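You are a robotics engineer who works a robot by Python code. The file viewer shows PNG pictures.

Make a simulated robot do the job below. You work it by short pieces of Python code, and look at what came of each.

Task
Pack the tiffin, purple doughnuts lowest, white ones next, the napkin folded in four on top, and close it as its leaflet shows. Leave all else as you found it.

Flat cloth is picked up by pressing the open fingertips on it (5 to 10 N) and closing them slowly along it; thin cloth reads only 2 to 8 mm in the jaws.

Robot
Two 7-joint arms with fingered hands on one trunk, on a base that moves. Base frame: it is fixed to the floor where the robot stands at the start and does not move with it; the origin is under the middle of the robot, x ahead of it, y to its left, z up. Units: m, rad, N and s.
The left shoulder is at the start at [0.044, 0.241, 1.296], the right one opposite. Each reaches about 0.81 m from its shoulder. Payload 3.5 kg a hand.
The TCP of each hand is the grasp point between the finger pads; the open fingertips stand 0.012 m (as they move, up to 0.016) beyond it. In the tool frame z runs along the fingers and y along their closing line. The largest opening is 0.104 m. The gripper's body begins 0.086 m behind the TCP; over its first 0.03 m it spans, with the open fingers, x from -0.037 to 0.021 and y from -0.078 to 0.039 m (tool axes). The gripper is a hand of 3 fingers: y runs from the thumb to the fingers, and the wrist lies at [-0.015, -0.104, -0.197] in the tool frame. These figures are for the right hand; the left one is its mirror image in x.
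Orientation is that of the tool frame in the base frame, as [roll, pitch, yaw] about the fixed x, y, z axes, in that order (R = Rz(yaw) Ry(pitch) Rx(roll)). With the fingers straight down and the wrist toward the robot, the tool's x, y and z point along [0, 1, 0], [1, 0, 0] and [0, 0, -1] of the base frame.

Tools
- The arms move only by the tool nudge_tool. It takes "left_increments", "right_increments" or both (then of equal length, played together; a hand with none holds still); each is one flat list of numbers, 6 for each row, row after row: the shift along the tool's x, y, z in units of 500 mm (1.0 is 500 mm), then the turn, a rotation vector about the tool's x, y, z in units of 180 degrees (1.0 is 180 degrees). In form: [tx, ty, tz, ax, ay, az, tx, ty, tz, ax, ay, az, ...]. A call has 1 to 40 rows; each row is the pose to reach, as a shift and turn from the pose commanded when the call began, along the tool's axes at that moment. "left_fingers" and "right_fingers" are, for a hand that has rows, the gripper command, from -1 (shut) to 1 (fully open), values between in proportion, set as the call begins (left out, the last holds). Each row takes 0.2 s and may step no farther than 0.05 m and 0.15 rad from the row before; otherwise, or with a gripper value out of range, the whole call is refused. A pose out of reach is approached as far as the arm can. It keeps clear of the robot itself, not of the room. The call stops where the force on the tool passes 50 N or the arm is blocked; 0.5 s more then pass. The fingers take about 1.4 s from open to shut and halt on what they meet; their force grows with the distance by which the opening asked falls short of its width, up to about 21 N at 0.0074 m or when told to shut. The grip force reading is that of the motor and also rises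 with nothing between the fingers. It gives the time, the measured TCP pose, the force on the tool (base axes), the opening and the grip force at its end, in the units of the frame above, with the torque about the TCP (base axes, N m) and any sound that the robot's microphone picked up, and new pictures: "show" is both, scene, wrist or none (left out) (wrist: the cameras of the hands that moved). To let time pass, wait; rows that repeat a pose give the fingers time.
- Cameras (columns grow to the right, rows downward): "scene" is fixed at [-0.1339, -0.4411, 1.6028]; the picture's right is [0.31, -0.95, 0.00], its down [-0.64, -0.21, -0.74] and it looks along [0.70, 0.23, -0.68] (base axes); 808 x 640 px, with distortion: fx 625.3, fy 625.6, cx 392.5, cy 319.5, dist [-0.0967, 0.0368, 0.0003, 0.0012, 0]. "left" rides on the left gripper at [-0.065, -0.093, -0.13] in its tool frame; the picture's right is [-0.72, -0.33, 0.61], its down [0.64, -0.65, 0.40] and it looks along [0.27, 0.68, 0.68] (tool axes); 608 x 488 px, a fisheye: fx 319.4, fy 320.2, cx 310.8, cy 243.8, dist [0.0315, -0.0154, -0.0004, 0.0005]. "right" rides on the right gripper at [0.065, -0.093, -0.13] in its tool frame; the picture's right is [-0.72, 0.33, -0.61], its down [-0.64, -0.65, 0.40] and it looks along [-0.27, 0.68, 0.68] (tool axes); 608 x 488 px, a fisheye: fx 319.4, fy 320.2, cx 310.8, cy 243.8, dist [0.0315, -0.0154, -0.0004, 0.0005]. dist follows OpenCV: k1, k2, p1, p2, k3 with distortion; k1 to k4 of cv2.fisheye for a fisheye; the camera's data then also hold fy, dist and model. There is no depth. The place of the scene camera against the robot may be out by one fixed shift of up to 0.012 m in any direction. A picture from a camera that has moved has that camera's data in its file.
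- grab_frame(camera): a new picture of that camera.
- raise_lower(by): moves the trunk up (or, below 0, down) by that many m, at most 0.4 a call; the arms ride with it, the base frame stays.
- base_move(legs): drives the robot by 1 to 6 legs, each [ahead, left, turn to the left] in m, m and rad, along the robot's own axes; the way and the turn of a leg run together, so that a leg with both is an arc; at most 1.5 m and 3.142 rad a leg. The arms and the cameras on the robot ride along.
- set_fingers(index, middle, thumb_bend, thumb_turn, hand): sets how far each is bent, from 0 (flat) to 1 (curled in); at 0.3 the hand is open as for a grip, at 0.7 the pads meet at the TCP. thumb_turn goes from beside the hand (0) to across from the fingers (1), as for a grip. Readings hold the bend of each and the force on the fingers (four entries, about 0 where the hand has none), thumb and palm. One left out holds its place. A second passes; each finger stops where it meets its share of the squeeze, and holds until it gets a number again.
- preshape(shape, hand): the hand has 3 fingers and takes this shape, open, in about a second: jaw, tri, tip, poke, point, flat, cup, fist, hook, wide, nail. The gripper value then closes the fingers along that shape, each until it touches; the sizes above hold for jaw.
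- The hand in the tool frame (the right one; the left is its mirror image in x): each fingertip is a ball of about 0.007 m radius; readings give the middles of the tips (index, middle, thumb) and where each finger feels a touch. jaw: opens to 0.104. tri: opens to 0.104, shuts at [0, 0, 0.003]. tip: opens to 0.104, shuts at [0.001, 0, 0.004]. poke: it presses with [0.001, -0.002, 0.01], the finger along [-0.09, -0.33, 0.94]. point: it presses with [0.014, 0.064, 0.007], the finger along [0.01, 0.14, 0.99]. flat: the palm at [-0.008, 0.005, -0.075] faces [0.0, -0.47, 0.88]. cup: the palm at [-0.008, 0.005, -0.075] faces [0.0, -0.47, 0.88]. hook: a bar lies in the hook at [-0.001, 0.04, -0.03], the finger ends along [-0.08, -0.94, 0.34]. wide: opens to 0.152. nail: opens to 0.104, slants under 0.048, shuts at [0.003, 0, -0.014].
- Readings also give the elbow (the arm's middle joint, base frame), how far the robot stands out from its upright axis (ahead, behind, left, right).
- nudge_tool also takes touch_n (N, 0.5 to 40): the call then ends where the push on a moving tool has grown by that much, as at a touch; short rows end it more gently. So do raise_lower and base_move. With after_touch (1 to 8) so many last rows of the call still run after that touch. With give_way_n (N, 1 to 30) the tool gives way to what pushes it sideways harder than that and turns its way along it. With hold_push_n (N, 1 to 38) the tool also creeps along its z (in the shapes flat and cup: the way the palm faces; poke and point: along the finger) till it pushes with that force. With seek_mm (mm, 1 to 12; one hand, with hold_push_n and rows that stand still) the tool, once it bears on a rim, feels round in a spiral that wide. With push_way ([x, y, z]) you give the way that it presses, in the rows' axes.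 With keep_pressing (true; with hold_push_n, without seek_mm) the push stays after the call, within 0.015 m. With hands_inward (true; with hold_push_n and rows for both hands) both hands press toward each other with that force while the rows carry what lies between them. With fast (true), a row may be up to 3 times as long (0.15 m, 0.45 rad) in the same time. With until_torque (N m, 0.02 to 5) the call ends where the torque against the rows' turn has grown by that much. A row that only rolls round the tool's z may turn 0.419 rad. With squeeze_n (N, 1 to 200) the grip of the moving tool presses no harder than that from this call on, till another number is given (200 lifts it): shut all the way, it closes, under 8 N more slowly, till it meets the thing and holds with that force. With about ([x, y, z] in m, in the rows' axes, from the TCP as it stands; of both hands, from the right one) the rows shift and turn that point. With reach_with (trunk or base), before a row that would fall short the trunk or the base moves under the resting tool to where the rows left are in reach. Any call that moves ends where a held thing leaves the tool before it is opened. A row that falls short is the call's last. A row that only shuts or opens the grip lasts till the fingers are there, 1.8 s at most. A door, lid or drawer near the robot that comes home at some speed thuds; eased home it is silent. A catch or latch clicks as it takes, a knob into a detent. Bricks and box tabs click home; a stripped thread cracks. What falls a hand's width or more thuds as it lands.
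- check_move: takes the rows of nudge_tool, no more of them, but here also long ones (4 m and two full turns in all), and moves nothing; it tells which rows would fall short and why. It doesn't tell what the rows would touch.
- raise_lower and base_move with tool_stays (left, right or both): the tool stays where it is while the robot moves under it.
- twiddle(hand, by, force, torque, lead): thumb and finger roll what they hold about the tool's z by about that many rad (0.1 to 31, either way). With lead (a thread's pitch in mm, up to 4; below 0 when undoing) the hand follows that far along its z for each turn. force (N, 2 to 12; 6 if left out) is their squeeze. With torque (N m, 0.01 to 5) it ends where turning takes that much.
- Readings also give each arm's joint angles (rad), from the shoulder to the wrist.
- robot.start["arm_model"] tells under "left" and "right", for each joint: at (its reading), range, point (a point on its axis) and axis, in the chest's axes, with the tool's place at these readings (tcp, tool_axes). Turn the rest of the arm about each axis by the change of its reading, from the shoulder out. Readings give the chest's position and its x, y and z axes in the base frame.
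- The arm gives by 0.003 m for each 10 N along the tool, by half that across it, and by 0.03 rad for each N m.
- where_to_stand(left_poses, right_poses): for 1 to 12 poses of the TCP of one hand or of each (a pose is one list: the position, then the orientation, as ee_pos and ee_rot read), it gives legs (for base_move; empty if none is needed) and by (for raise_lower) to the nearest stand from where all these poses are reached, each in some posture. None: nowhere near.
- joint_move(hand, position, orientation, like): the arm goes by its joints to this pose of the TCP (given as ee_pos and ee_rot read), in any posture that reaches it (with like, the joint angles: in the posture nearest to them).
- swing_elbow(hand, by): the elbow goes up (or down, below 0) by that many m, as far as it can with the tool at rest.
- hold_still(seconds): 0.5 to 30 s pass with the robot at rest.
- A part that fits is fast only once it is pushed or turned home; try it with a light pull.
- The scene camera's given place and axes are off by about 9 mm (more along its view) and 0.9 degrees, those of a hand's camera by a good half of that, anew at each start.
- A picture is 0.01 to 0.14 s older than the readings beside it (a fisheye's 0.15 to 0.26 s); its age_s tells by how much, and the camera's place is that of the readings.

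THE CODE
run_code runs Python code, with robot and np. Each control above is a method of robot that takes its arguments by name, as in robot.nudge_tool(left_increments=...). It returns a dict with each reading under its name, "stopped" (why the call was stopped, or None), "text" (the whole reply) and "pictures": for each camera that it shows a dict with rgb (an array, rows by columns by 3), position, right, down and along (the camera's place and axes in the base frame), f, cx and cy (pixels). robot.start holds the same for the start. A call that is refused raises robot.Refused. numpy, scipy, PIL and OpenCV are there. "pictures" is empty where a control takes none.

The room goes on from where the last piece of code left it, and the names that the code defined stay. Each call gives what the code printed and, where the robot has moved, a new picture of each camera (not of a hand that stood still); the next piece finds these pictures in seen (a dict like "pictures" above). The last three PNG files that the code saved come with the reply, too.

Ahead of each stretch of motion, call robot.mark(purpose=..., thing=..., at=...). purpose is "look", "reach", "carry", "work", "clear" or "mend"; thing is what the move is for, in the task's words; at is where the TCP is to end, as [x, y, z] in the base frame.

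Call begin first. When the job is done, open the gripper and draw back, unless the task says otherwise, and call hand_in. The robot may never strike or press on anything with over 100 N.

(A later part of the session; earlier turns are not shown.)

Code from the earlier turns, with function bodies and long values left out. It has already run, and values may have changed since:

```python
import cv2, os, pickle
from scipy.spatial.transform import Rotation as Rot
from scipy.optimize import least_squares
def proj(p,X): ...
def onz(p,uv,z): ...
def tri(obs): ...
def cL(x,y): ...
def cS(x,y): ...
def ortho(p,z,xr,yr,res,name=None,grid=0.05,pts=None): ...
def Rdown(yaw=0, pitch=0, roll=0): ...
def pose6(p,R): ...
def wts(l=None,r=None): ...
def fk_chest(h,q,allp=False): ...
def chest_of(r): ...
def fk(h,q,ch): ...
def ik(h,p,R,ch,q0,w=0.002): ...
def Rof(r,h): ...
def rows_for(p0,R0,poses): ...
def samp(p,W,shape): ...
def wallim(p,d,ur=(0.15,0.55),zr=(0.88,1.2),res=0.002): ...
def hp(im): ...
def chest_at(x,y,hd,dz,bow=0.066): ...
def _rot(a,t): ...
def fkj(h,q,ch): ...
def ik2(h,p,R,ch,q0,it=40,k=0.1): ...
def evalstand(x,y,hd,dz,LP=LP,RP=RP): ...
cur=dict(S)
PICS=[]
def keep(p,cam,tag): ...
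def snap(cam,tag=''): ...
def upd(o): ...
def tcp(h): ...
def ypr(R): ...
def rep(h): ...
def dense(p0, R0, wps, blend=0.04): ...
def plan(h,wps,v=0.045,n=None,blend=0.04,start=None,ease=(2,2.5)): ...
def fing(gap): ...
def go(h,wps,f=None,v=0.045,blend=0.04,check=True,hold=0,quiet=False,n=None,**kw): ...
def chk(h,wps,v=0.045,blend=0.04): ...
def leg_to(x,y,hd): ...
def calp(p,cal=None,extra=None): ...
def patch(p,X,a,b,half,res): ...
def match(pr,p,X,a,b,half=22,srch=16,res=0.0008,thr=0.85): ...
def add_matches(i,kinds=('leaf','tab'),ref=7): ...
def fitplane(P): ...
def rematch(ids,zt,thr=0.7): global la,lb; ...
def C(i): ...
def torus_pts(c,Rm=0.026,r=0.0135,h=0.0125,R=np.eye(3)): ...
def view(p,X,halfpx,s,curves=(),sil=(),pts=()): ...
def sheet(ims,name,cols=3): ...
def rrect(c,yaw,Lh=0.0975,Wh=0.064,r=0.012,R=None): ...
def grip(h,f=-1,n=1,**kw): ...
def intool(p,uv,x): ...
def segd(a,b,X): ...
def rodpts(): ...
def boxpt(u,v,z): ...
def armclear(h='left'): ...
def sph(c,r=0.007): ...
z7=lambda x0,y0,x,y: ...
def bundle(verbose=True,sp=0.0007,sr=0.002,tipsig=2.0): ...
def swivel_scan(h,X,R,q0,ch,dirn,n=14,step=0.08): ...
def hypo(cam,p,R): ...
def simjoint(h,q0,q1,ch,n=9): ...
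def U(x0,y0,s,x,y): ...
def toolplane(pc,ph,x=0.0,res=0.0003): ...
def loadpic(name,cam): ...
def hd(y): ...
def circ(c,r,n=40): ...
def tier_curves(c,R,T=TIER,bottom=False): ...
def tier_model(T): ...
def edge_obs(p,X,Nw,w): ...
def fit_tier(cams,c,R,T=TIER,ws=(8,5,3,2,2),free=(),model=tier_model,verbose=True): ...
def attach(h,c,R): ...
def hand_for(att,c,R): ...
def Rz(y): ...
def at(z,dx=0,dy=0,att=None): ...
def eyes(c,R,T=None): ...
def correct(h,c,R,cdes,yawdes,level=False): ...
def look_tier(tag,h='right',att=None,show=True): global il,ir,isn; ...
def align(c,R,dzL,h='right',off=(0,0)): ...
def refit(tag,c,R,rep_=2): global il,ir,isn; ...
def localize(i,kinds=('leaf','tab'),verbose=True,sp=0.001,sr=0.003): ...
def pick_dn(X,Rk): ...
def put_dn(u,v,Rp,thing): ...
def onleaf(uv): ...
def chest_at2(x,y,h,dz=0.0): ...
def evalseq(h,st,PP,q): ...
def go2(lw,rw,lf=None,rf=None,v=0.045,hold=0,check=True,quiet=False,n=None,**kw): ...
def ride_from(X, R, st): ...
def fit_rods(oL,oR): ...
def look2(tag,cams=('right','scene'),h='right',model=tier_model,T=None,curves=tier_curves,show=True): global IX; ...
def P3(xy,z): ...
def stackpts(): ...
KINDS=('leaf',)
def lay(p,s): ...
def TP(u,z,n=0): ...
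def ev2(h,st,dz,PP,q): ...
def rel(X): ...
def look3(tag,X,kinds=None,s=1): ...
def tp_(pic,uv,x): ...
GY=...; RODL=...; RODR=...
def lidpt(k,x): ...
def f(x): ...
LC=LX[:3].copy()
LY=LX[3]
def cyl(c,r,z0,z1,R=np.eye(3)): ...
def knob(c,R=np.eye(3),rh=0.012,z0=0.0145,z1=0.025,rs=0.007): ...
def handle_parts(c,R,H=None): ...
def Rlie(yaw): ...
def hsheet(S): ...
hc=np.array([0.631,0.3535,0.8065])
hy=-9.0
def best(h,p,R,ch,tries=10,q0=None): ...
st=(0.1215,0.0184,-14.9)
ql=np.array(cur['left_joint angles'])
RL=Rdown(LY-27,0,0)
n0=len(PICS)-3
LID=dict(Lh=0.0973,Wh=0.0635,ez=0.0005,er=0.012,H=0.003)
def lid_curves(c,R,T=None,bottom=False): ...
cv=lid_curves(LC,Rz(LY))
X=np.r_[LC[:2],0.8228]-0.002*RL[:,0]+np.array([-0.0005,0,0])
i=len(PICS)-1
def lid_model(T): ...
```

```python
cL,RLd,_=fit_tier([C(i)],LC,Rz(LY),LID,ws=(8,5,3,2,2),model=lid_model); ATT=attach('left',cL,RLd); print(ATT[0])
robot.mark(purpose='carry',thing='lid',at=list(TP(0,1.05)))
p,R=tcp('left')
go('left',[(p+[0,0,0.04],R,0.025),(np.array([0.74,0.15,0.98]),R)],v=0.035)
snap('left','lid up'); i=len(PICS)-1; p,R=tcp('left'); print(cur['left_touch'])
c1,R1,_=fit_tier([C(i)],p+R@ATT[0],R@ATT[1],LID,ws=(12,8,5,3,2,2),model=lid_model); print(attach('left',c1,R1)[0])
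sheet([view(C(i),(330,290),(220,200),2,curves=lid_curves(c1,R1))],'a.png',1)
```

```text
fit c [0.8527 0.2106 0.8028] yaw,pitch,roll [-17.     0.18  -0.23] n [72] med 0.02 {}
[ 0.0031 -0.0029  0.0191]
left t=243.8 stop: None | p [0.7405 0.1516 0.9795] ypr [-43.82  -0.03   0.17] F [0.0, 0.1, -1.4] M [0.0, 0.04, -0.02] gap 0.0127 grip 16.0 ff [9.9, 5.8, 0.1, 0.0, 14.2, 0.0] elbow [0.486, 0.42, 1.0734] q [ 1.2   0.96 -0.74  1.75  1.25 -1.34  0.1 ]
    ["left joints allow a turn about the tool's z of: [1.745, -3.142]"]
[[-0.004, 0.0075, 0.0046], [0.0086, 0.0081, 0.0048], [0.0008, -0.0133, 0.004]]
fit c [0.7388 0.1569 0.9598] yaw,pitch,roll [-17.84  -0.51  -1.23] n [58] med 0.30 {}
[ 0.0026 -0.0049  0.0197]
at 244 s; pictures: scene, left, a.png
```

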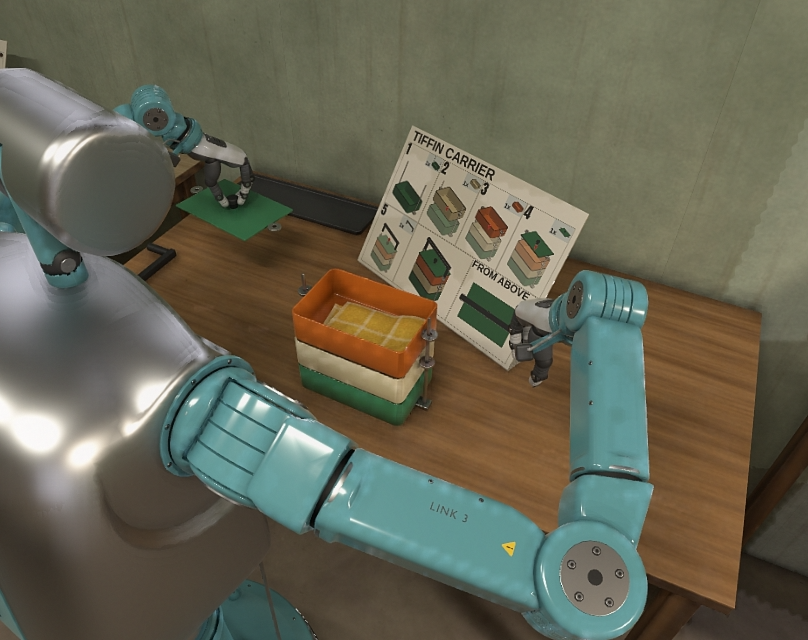

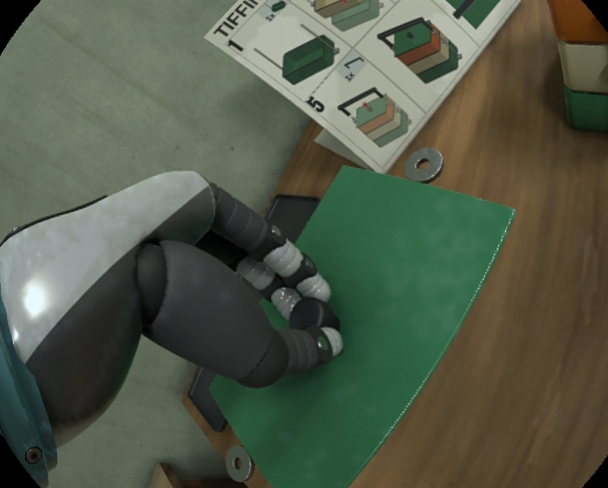

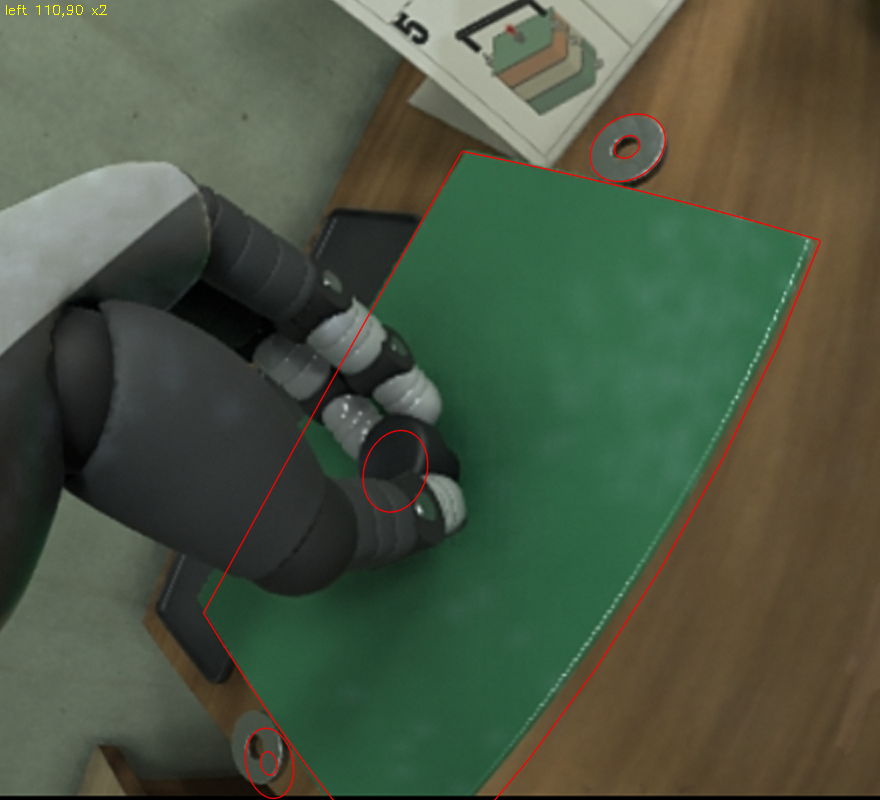

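```python
LP=dict(FR=(0.0635,-0.0973,0),NR=(-0.0635,-0.0973,0),FL=(0.0635,0.0973,0),NL=(-0.0635,0.0973,0),EL=(0,0.11,0.0007),ER=(0,-0.11,0.0007),K=(0,0,0.021))
def fit_pts(obs,c,R,MP=LP,verbose=True,prior=0.0):
    def f(x):
        R2=cv2.Rodrigues(x[3:])[0]@R
        return np.concatenate([(proj(p,c+x[:3]+R2@np.array(MP[k],float))-np.array(uv)) for p,k,uv in obs]+[x[3:]*prior])
    s=least_squares(f,np.zeros(6),x_scale=[.001]*3+[.01]*3); c2=c+s.x[:3]; R2=cv2.Rodrigues(s.x[3:])[0]@R
    if verbose: print('fit',c2.round(4),Rot.from_matrix(R2).as_euler('ZYX',degrees=True).round(2),s.fun[:-3].round(1))
    return c2,R2
L_=C(i); c1,R1=fit_pts([(L_,k,U(110,90,2,a,b)) for k,a,b in[('FR',463,152),('NR',812,237),('FL',197,601),('ER',627,147),('EL',256,747),('K',392,452)]],c1,R1)
ATT=attach('left',c1,R1); print(ATT[0])
X,Rh=at(1.025); print(X,ypr(Rh))
go('left',[(np.array([0.67,0.08,1.07]),Rh,0.06),(X+[0.01,0.03,0.03],Rh,0.03),(X,Rh)],v=0.04,hold=1)
def lidlook(tag):
    global IX
    for c in('left','right','scene'): snap(c,tag)
    n0=len(PICS)-3; IX=[n0,n0+1,n0+2]
    for i in IX[:2]: localize(i,kinds=KINDS)
    p,R=tcp('left'); c,R_=p+R@ATT[0],R@ATT[1]; lidsheet(c,R_); return c,R_
def lidsheet(c,R_):
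    L_,Rr,S_=[C(i) for i in IX]; e=eyes(c,R_,LID); cv=lid_curves(c,R_); m=lambda a,b:(a+b)/2
    sheet([view(L_,e[0],(38,38),8,curves=cv,pts=[RODL]),view(L_,e[1],(38,38),8,curves=cv,pts=[RODR]),view(Rr,m(e[1],RODR),(38,38),8,curves=cv,pts=[RODR]),view(S_,m(e[0],RODL),(19,19),16,curves=cv,pts=[RODL]),view(S_,m(e[1],RODR),(19,19),16,curves=cv,pts=[RODR]),view(L_,(350,300),(190,190),1.6,curves=cv)],'a.png',3)
    print('eye-rod',[(a-r).round(4) for a,r in zip(e,(RODL,RODR))])
c2,R2=lidlook('lid hover')
```

```text
fit [0.742  0.1536 0.9592] [-18.18   0.11   0.76] [ 1.2 -0.5 -0.6 -0.3 -0.3 -1.  -0.9 -0.1 -0.2  0.8  0.6  0.9]
[ 0.0025 -0.0003  0.0203]
[ 0.5306 -0.1919  1.0453] [-35.3    0.4   -0.47]
left t=247.0 stop: None | p [ 0.5296 -0.1931  1.0482] ypr [-35.34   0.44  -0.52] F [-1.0, 0.2, -1.5] M [0.0, 0.0, 0.02] gap 0.0127 grip 16.0 ff [10.3, 6.0, 0.0, 0.0, 13.7, 0.0] elbow [0.548, 0.1377, 1.1796] q [ 1.8   0.03 -1.33  1.78  1.04 -1.65  1.31]
    ["left joints allow a turn about the tool's z of: [2.443, -1.396]"]
localize 166 left 47 med 0.11 [-0.0014  0.0011  0.0006  0.0007 -0.0009 -0.0001]
localize 167 right 82 med 0.14 [-0.0017  0.0004 -0.001  -0.0028  0.0002 -0.0025]
eye-rod [array([-0.0009, -0.0012,  0.0307]), array([-0.0011, -0.0012,  0.0309])]
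at 247 s; pictures: scene, left, a.png
```

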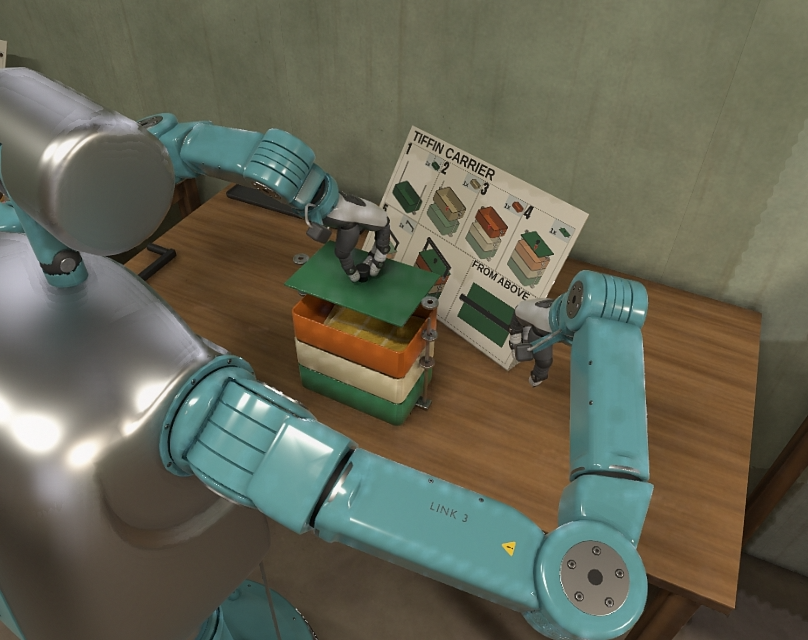

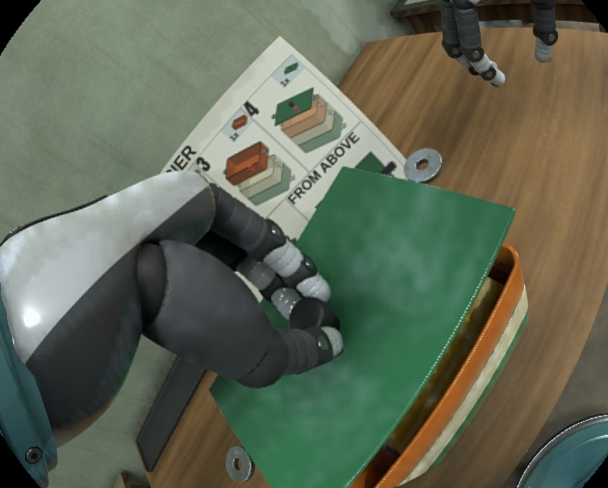

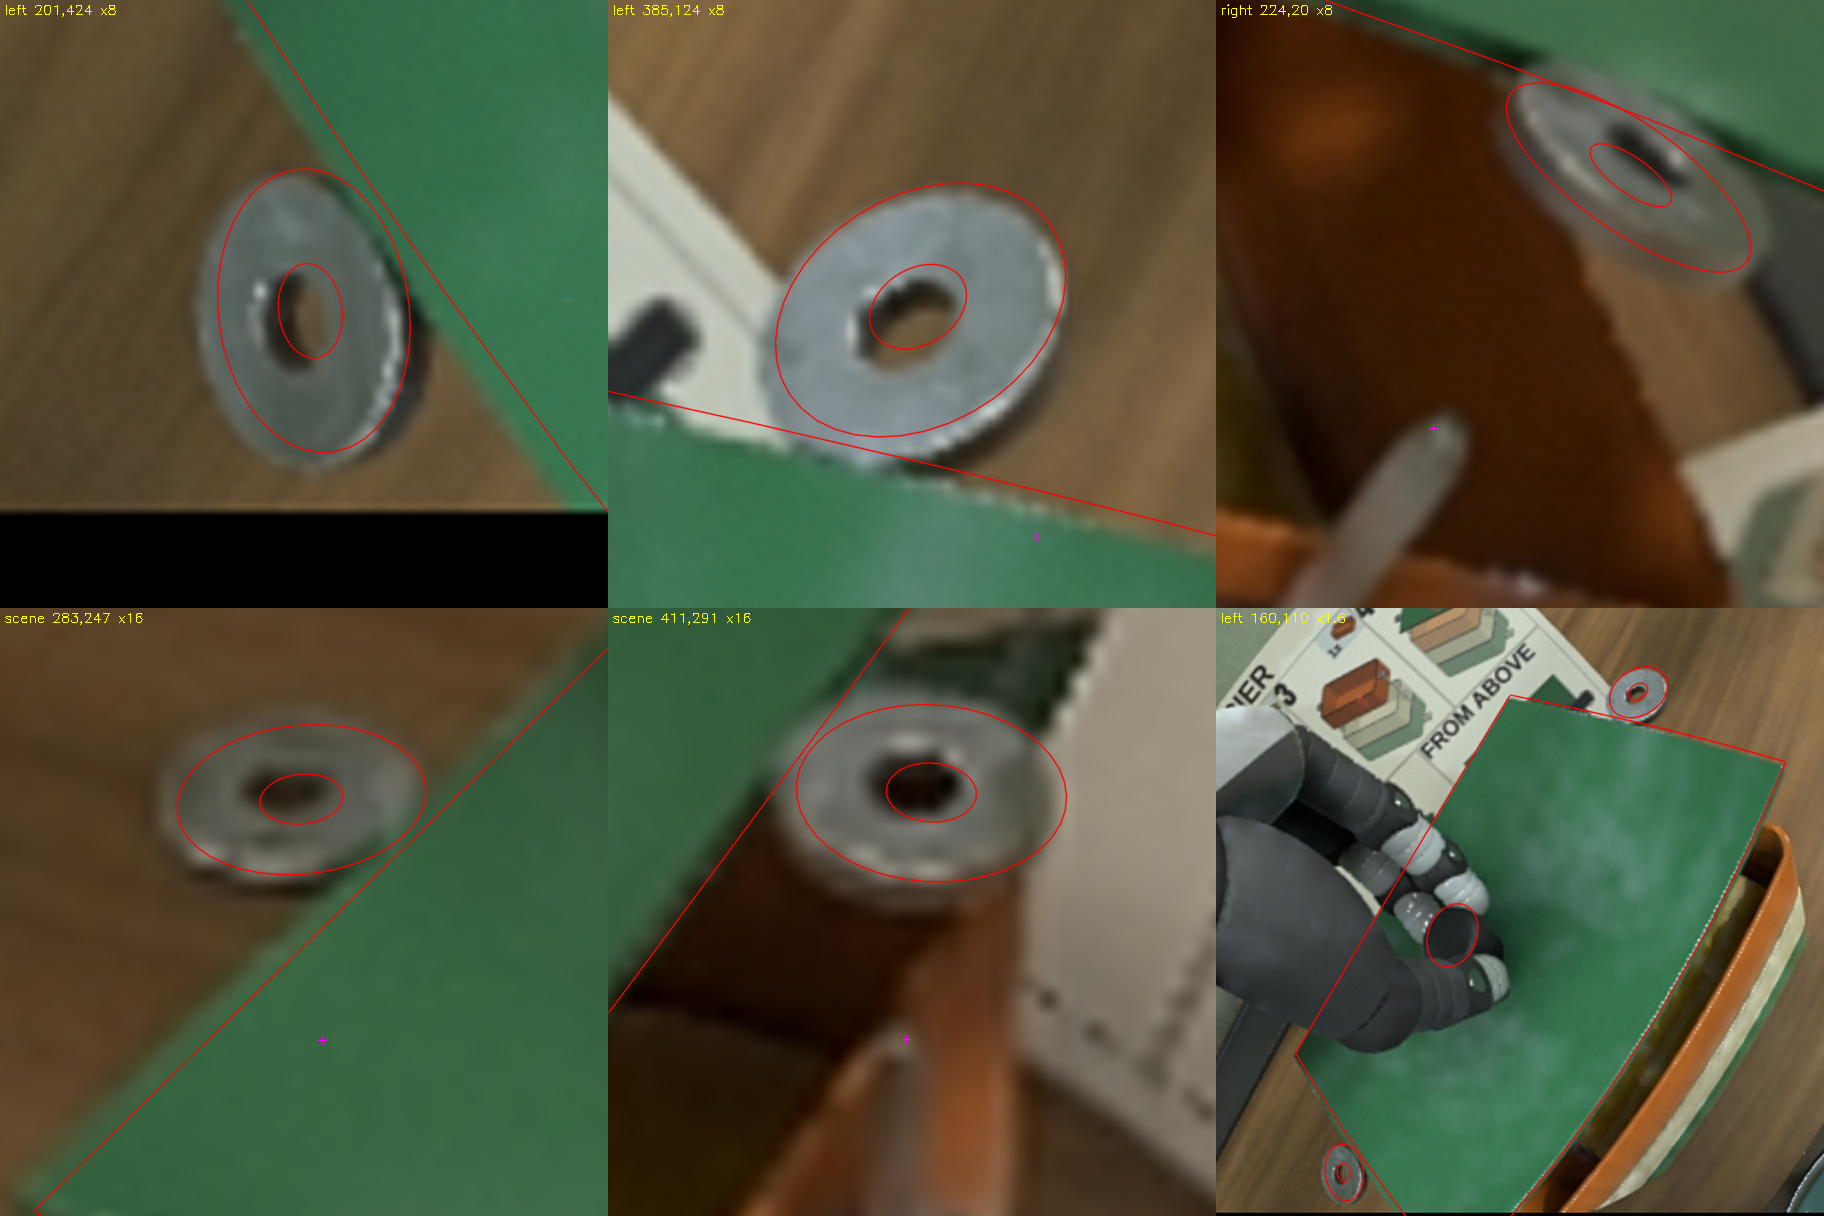

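```python
L_,Rr,S_=[C(i) for i in IX]
EL=tri([(L_,U(201,424,8,293,320)),(S_,U(283,247,16,283,182))]); ER=tri([(L_,U(385,124,8,297,325)),(Rr,U(224,20,8,432,158)),(S_,U(411,291,16,305,175))]); RR=tri([(Rr,U(224,20,8,230,425)),(S_,U(411,291,16,292,435))])
print(EL,ER,RR,RODR,np.linalg.norm(EL[0]-ER[0]))
c3,R3=fit_pts([(L_,'EL',U(201,424,8,293,320)),(S_,'EL',U(283,247,16,283,182)),(L_,'ER',U(385,124,8,297,325)),(Rr,'ER',U(224,20,8,432,158)),(S_,'ER',U(411,291,16,305,175)),(L_,'FR',(341.5,166.3)),(L_,'NR',(515.5,209)),(L_,'FL',(208.3,390.5)),(S_,'NL',(284.6,283.3)),(S_,'NR',(402.6,324.6))],c2,R2)
print([(a-r).round(4) for a,r in zip(eyes(c3,R3,LID),(RODL,RODR))])
```

```text
(array([ 0.5519, -0.0796,  1.0268]), [[0.0, -0.0], [-0.0, -0.0]]) (array([ 0.5132, -0.298 ,  1.029 ]), [[-0.8, -0.7], [-1.8, 0.3], [0.2, -0.3]]) (array([ 0.5141, -0.2981,  0.9973]), [[-1.2, 0.3], [0.2, -0.5]]) [ 0.5134 -0.2984  0.9976] 0.2218271490569645
fit [ 0.5312 -0.1894  1.0282] [-9.63  0.09 -0.09] [ 0.3  0.6  0.1 -0.  -0.4 -0.6 -2.2 -0.   0.  -0.2  0.2 -0.4 -1.6 -1.  -0.2 -0.8 -1.   0.4 -1.1  1.2]
[array([-0.0007,  0.0006,  0.031 ]), array([-0.0005,  0.0006,  0.0313])]
at 247 s; pictures: none, as the robot has not moved
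```

```python
robot.mark(purpose='work',thing='lid onto the rods',at=list(TP(0,0.996)))
ATT=attach('left',c3,R3); p,R=tcp('left'); X=p+np.array([0.0003,-0.0007,0])
ps=[(X-np.array([0,0,z]),R) for z in (.005,.012,.019,.024,.028,.032,.036,.040)]
o=upd(robot.nudge_tool(left_increments=rows_for(p,R,ps),touch_n=3)); rep('left')
c4,R4=lidlook('lid on rods')
```

```text
left t=249.2 stop: None | p [ 0.5307 -0.1947  1.0075] ypr [-35.34   0.32  -0.52] F [0.3, 0.2, -0.2] M [-0.02, 0.01, 0.04] gap 0.0127 grip 16.0 ff [10.1, 6.1, 0.0, 0.0, 13.7, 0.0] elbow [0.5512, 0.1369, 1.1512] q [ 1.73  0.04 -1.39  1.81  0.96 -1.61  1.34]
    ["left joints allow a turn about the tool's z of: [2.443, -1.396]"]
localize 169 left 54 med 0.10 [-0.0007  0.0003  0.0016 -0.0023 -0.0027 -0.0001]
localize 170 right 78 med 0.15 [-0.0015  0.0004 -0.0009 -0.0025  0.0002 -0.0023]
eye-rod [array([ 0.0004, -0.001 , -0.0096]), array([ 0.0005, -0.001 , -0.0095])]
at 249 s; pictures: scene, left, a.png
```

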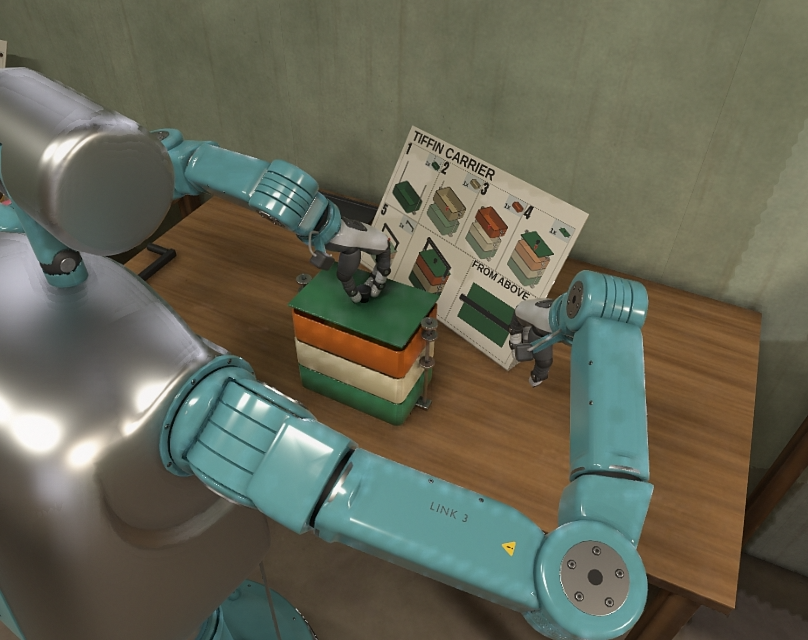

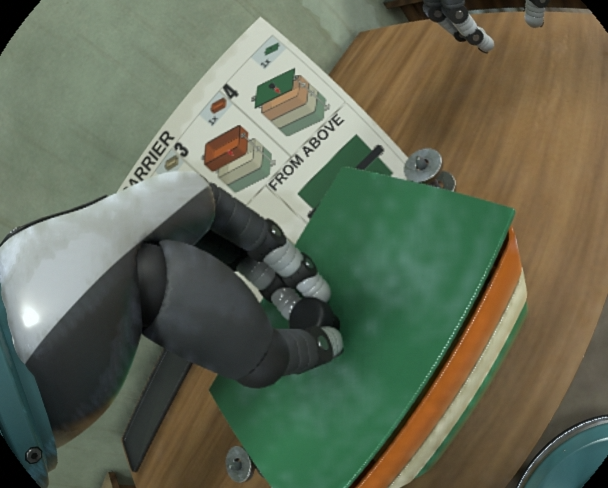

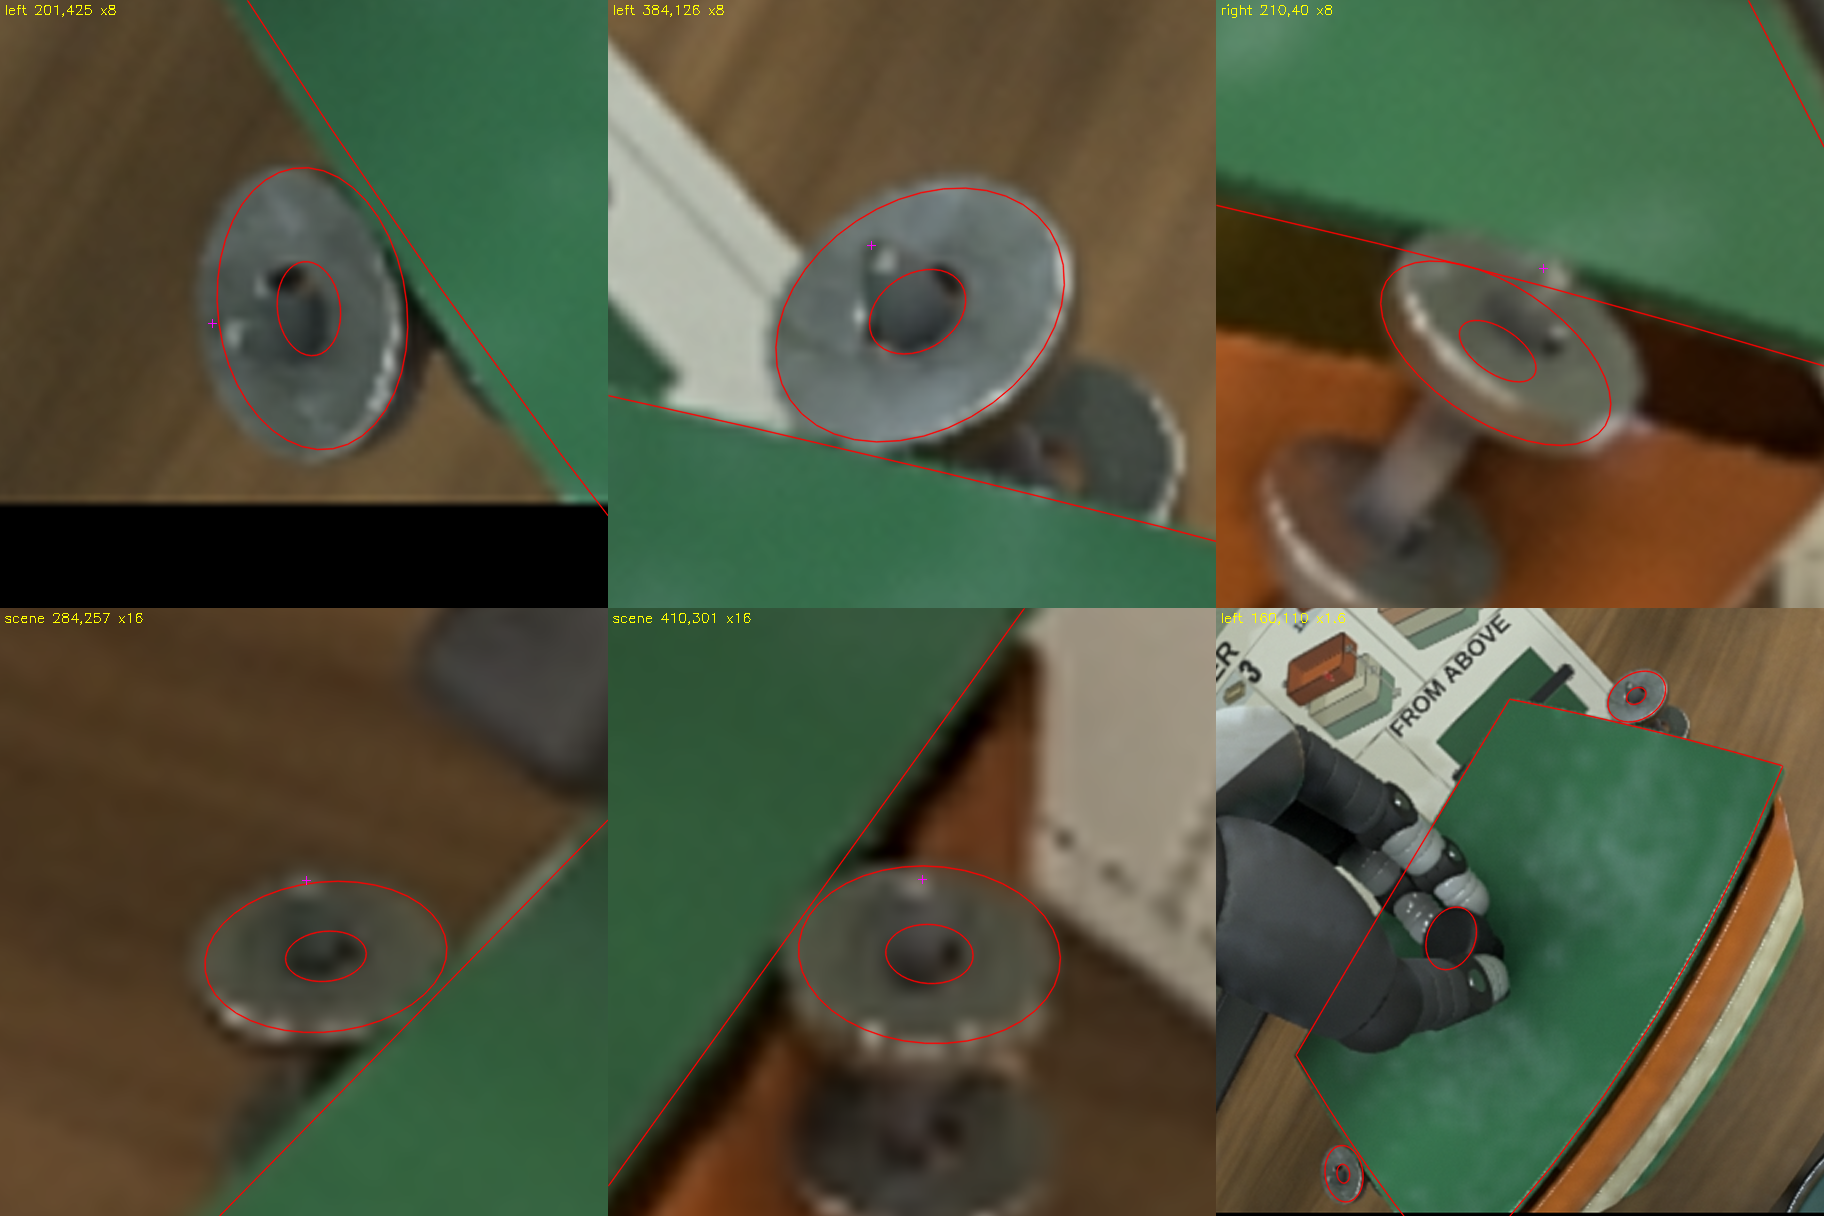

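```python
p,R=tcp('left'); X=p+np.array([0,0.0004,0])
ps=[(X-np.array([0,0,z]),R) for z in (.004,.008,.011,.013,.015,.017,.019)]
o=upd(robot.nudge_tool(left_increments=rows_for(p,R,ps),touch_n=4)); rep('left')
c5,R5=lidlook('lid down')
```

```text
left t=250.9 stop: stopped in row 6 (left hand): the force on the tool changed by as much as was asked; the commanded pose now lies on the row's line, as far along as the tool got | p [ 0.5308 -0.1947  0.9968] ypr [-35.34   0.44  -0.52] F [-0.4, -0.3, -0.1] M [0.03, 0.01, -0.02] gap 0.0128 grip 16.1 ff [10.7, 6.5, 0.0, 0.1, 14.7, 0.0] elbow [0.5487, 0.1399, 1.1447] q [ 1.7   0.05 -1.41  1.82  0.93 -1.6   1.35]
    ["left joints allow a turn about the tool's z of: [2.443, -1.396]", "stopped in row 6 (left hand): the force on the tool changed by as much as was asked; the commanded pose now lies on the row's line, as far along as the tool got"]
localize 172 left 59 med 0.09 [-0.001   0.0001 -0.0006  0.0007  0.0018 -0.0004]
localize 173 right 79 med 0.15 [-0.0015  0.0003 -0.0011 -0.0026  0.0003 -0.0026]
eye-rod [array([ 0.0005, -0.001 , -0.0204]), array([ 0.0007, -0.001 , -0.0201])]
at 251 s; pictures: scene, left, a.png
```

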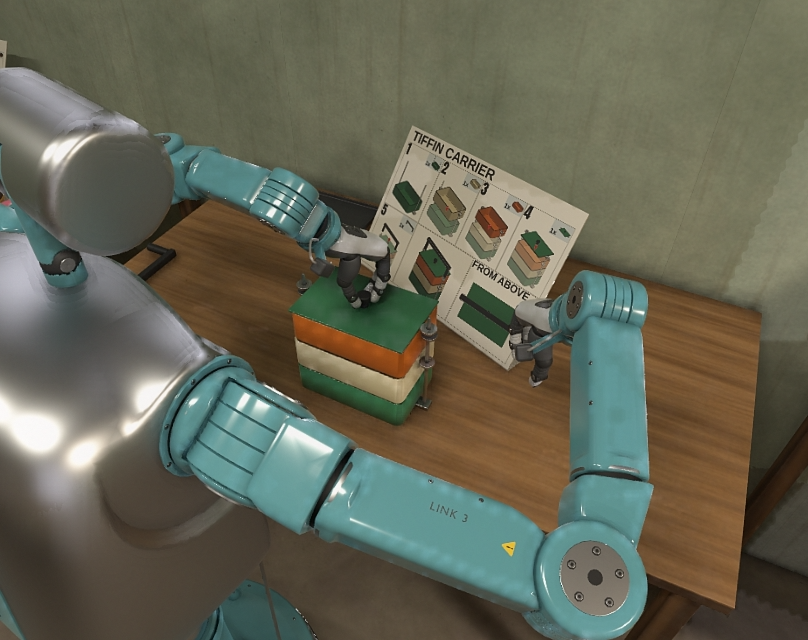

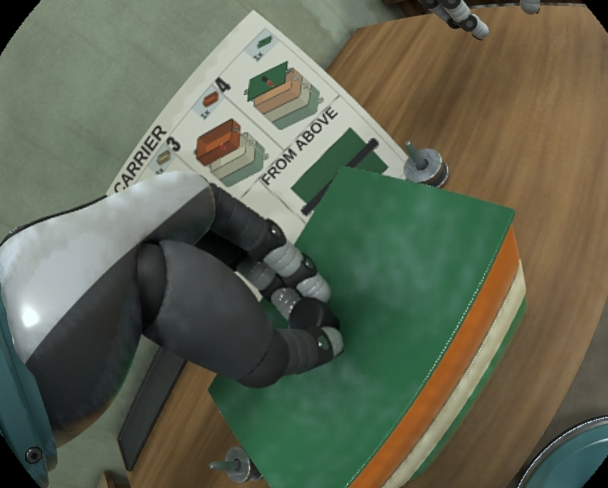

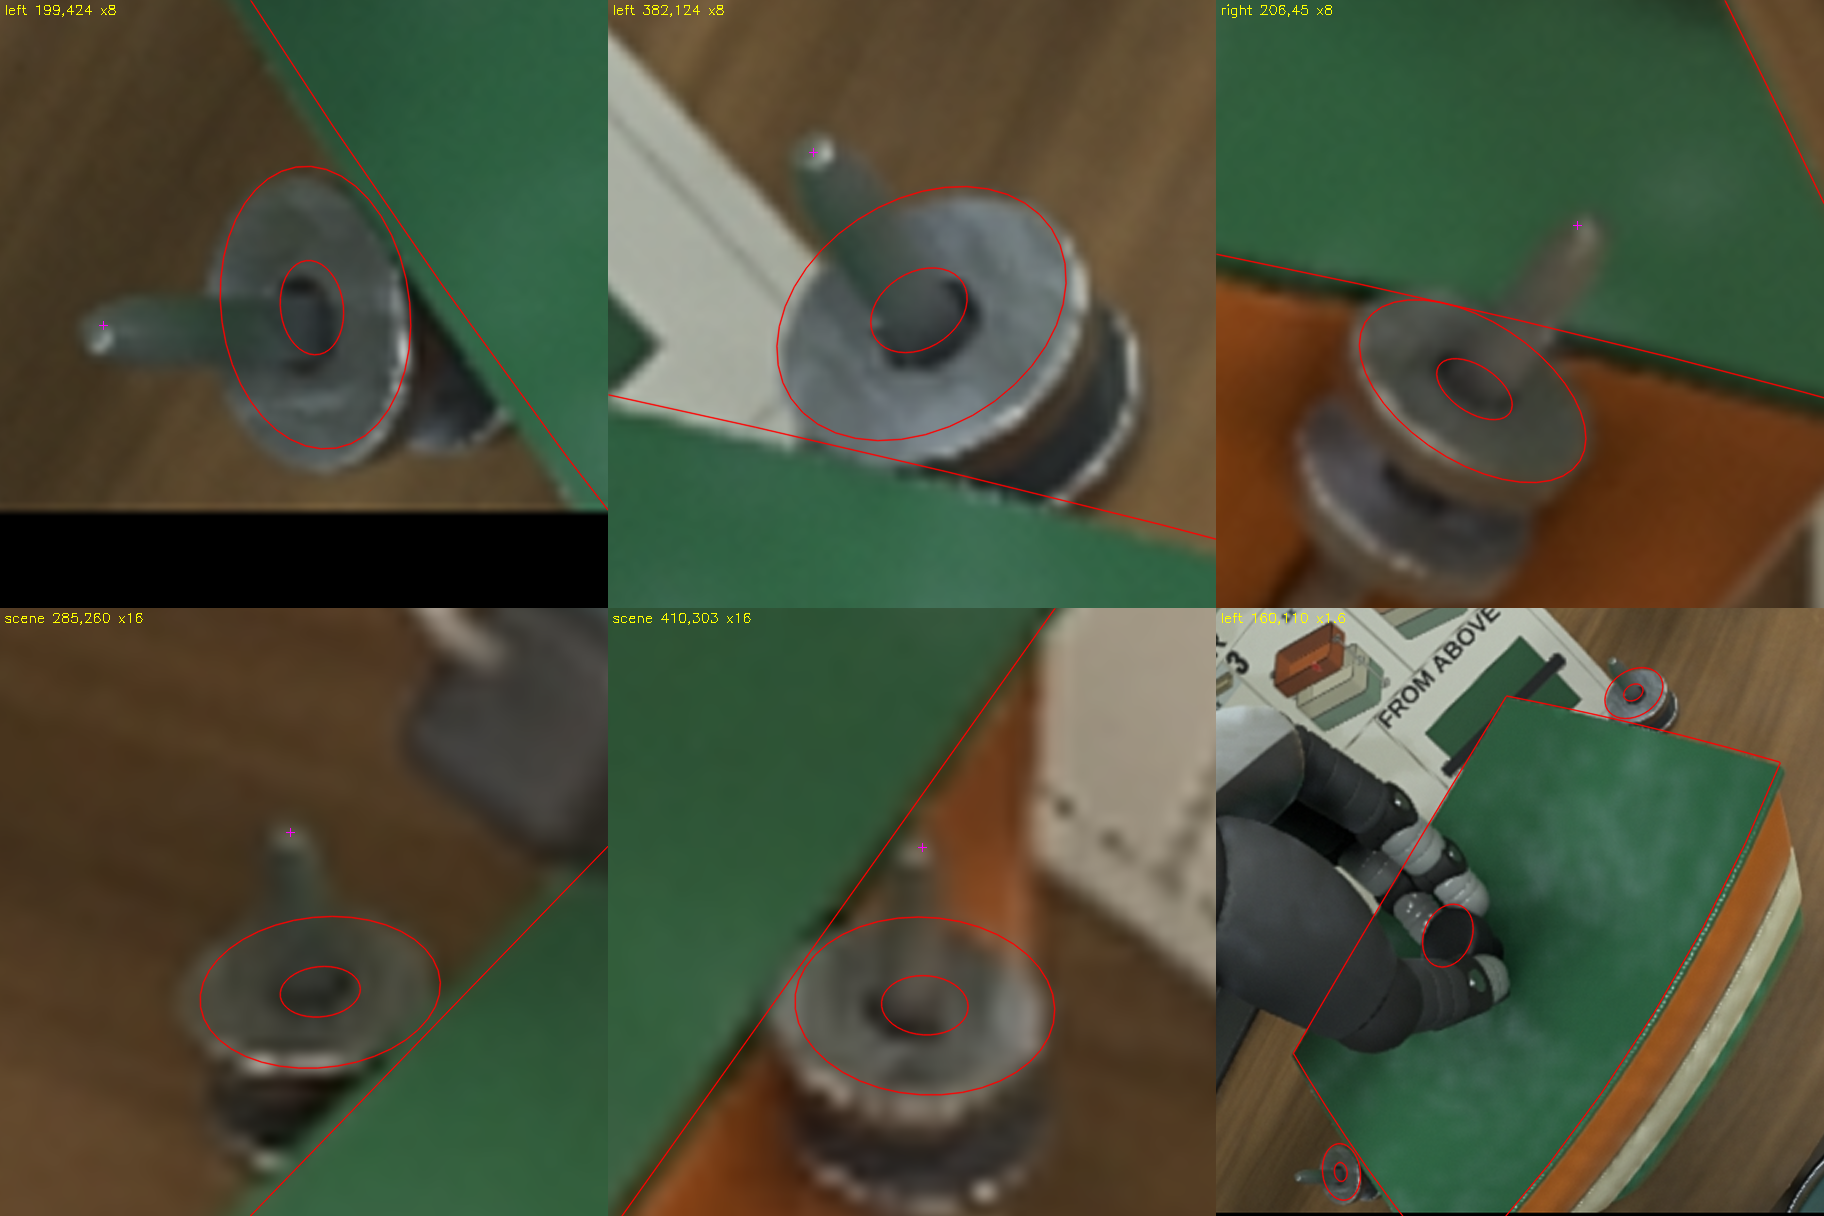

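```python
L_,Rr,S_=[C(i) for i in IX]
RODL,RODR,GC,GY=fit_rods([(L_,U(199,424,8,98,337)),(S_,U(285,260,16,287,227))],[(L_,U(382,124,8,207,152)),(Rr,U(206,45,8,372,228)),(S_,U(410,303,16,305,245))]); gn,gu=hd(GY)
p,R=tcp('left'); robot.mark(purpose='clear',thing='lid',at=list(p+[0,0,0.06]))
grip('left',fing(0.042),n=1)
RH0=Rdown(hy-90,0,0); XH=np.r_[hc[:2],0.812]-0.002*RH0[:,0]
robot.mark(purpose='reach',thing='handle',at=list(XH))
go('left',[(p+[0.003,0.005,0.065],R,0.04),(np.array([0.60,0.02,1.06]),Rdown(-55,0,0),0.1),(XH+[0,-0.03,0.12],RH0,0.06),(XH+[0,0,0.045],RH0)],v=0.048,hold=1)
for c in('left','right','scene'): snap(c,'above handle')
n0=len(PICS)-3; print(n0)
for i in(n0,n0+1): localize(i,kinds=KINDS)
S=handle_parts(hc,Rlie(hy))
sheet([view(C(n0),(340,280),(220,220),2,sil=S[1:],curves=[np.linspace(S[0][a],S[0][b],30) for a,b in((0,2),(1,3),(4,6),(5,7))]),view(C(n0+1),TP(0,0.93),(110,110),4),view(C(n0+2),TP(0,0.92),(88,88),5)],'a.png',2)
```

```text
rods [ 0.5318 -0.1899  0.9975 -9.4211] [ 0.5 -0.4 -0.1  0.  -0.4  0.1 -1.  -0.3  0.9 -0.9]
left t=252.3 stop: None | p [ 0.5308 -0.1948  0.9967] ypr [-35.34   0.44  -0.52] F [0.5, 0.2, 0.1] M [-0.02, 0.0, 0.0] gap 0.0426 grip 0.0 ff [0.0, 0.0, 0.0, 0.0, 0.1, 0.1] elbow [0.552, 0.1402, 1.1482] q [ 1.7   0.05 -1.41  1.82  0.93 -1.6   1.35]
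    ["left joints allow a turn about the tool's z of: [2.443, -1.396]"]
   tips [[-0.0053, 0.0281, 0.0036], [0.012, 0.0282, 0.0044], [0.0006, -0.0295, 0.0034]]
left t=256.1 stop: None | p [0.6289 0.3536 0.8553] ypr [-98.88   0.03   0.06] F [-0.1, 0.1, -0.4] M [-0.02, -0.03, -0.01] gap 0.043 grip 0.1 ff [0.0, 0.0, 0.0, 0.0, 0.1, 0.0] elbow [0.3905, 0.5002, 1.1179] q [ 0.96  1.43 -1.02  1.47  2.16 -1.32 -1.62]
    ["left joints allow a turn about the tool's z of: [1.92, -1.047]"]
175
localize 175 left 91 med 0.15 [ 0.0005  0.0017  0.0006 -0.0019 -0.0023  0.0018]
localize 176 right 81 med 0.14 [-0.0016  0.0005 -0.0009 -0.0025 -0.0001 -0.0024]
at 256 s; pictures: scene, left, a.png
```

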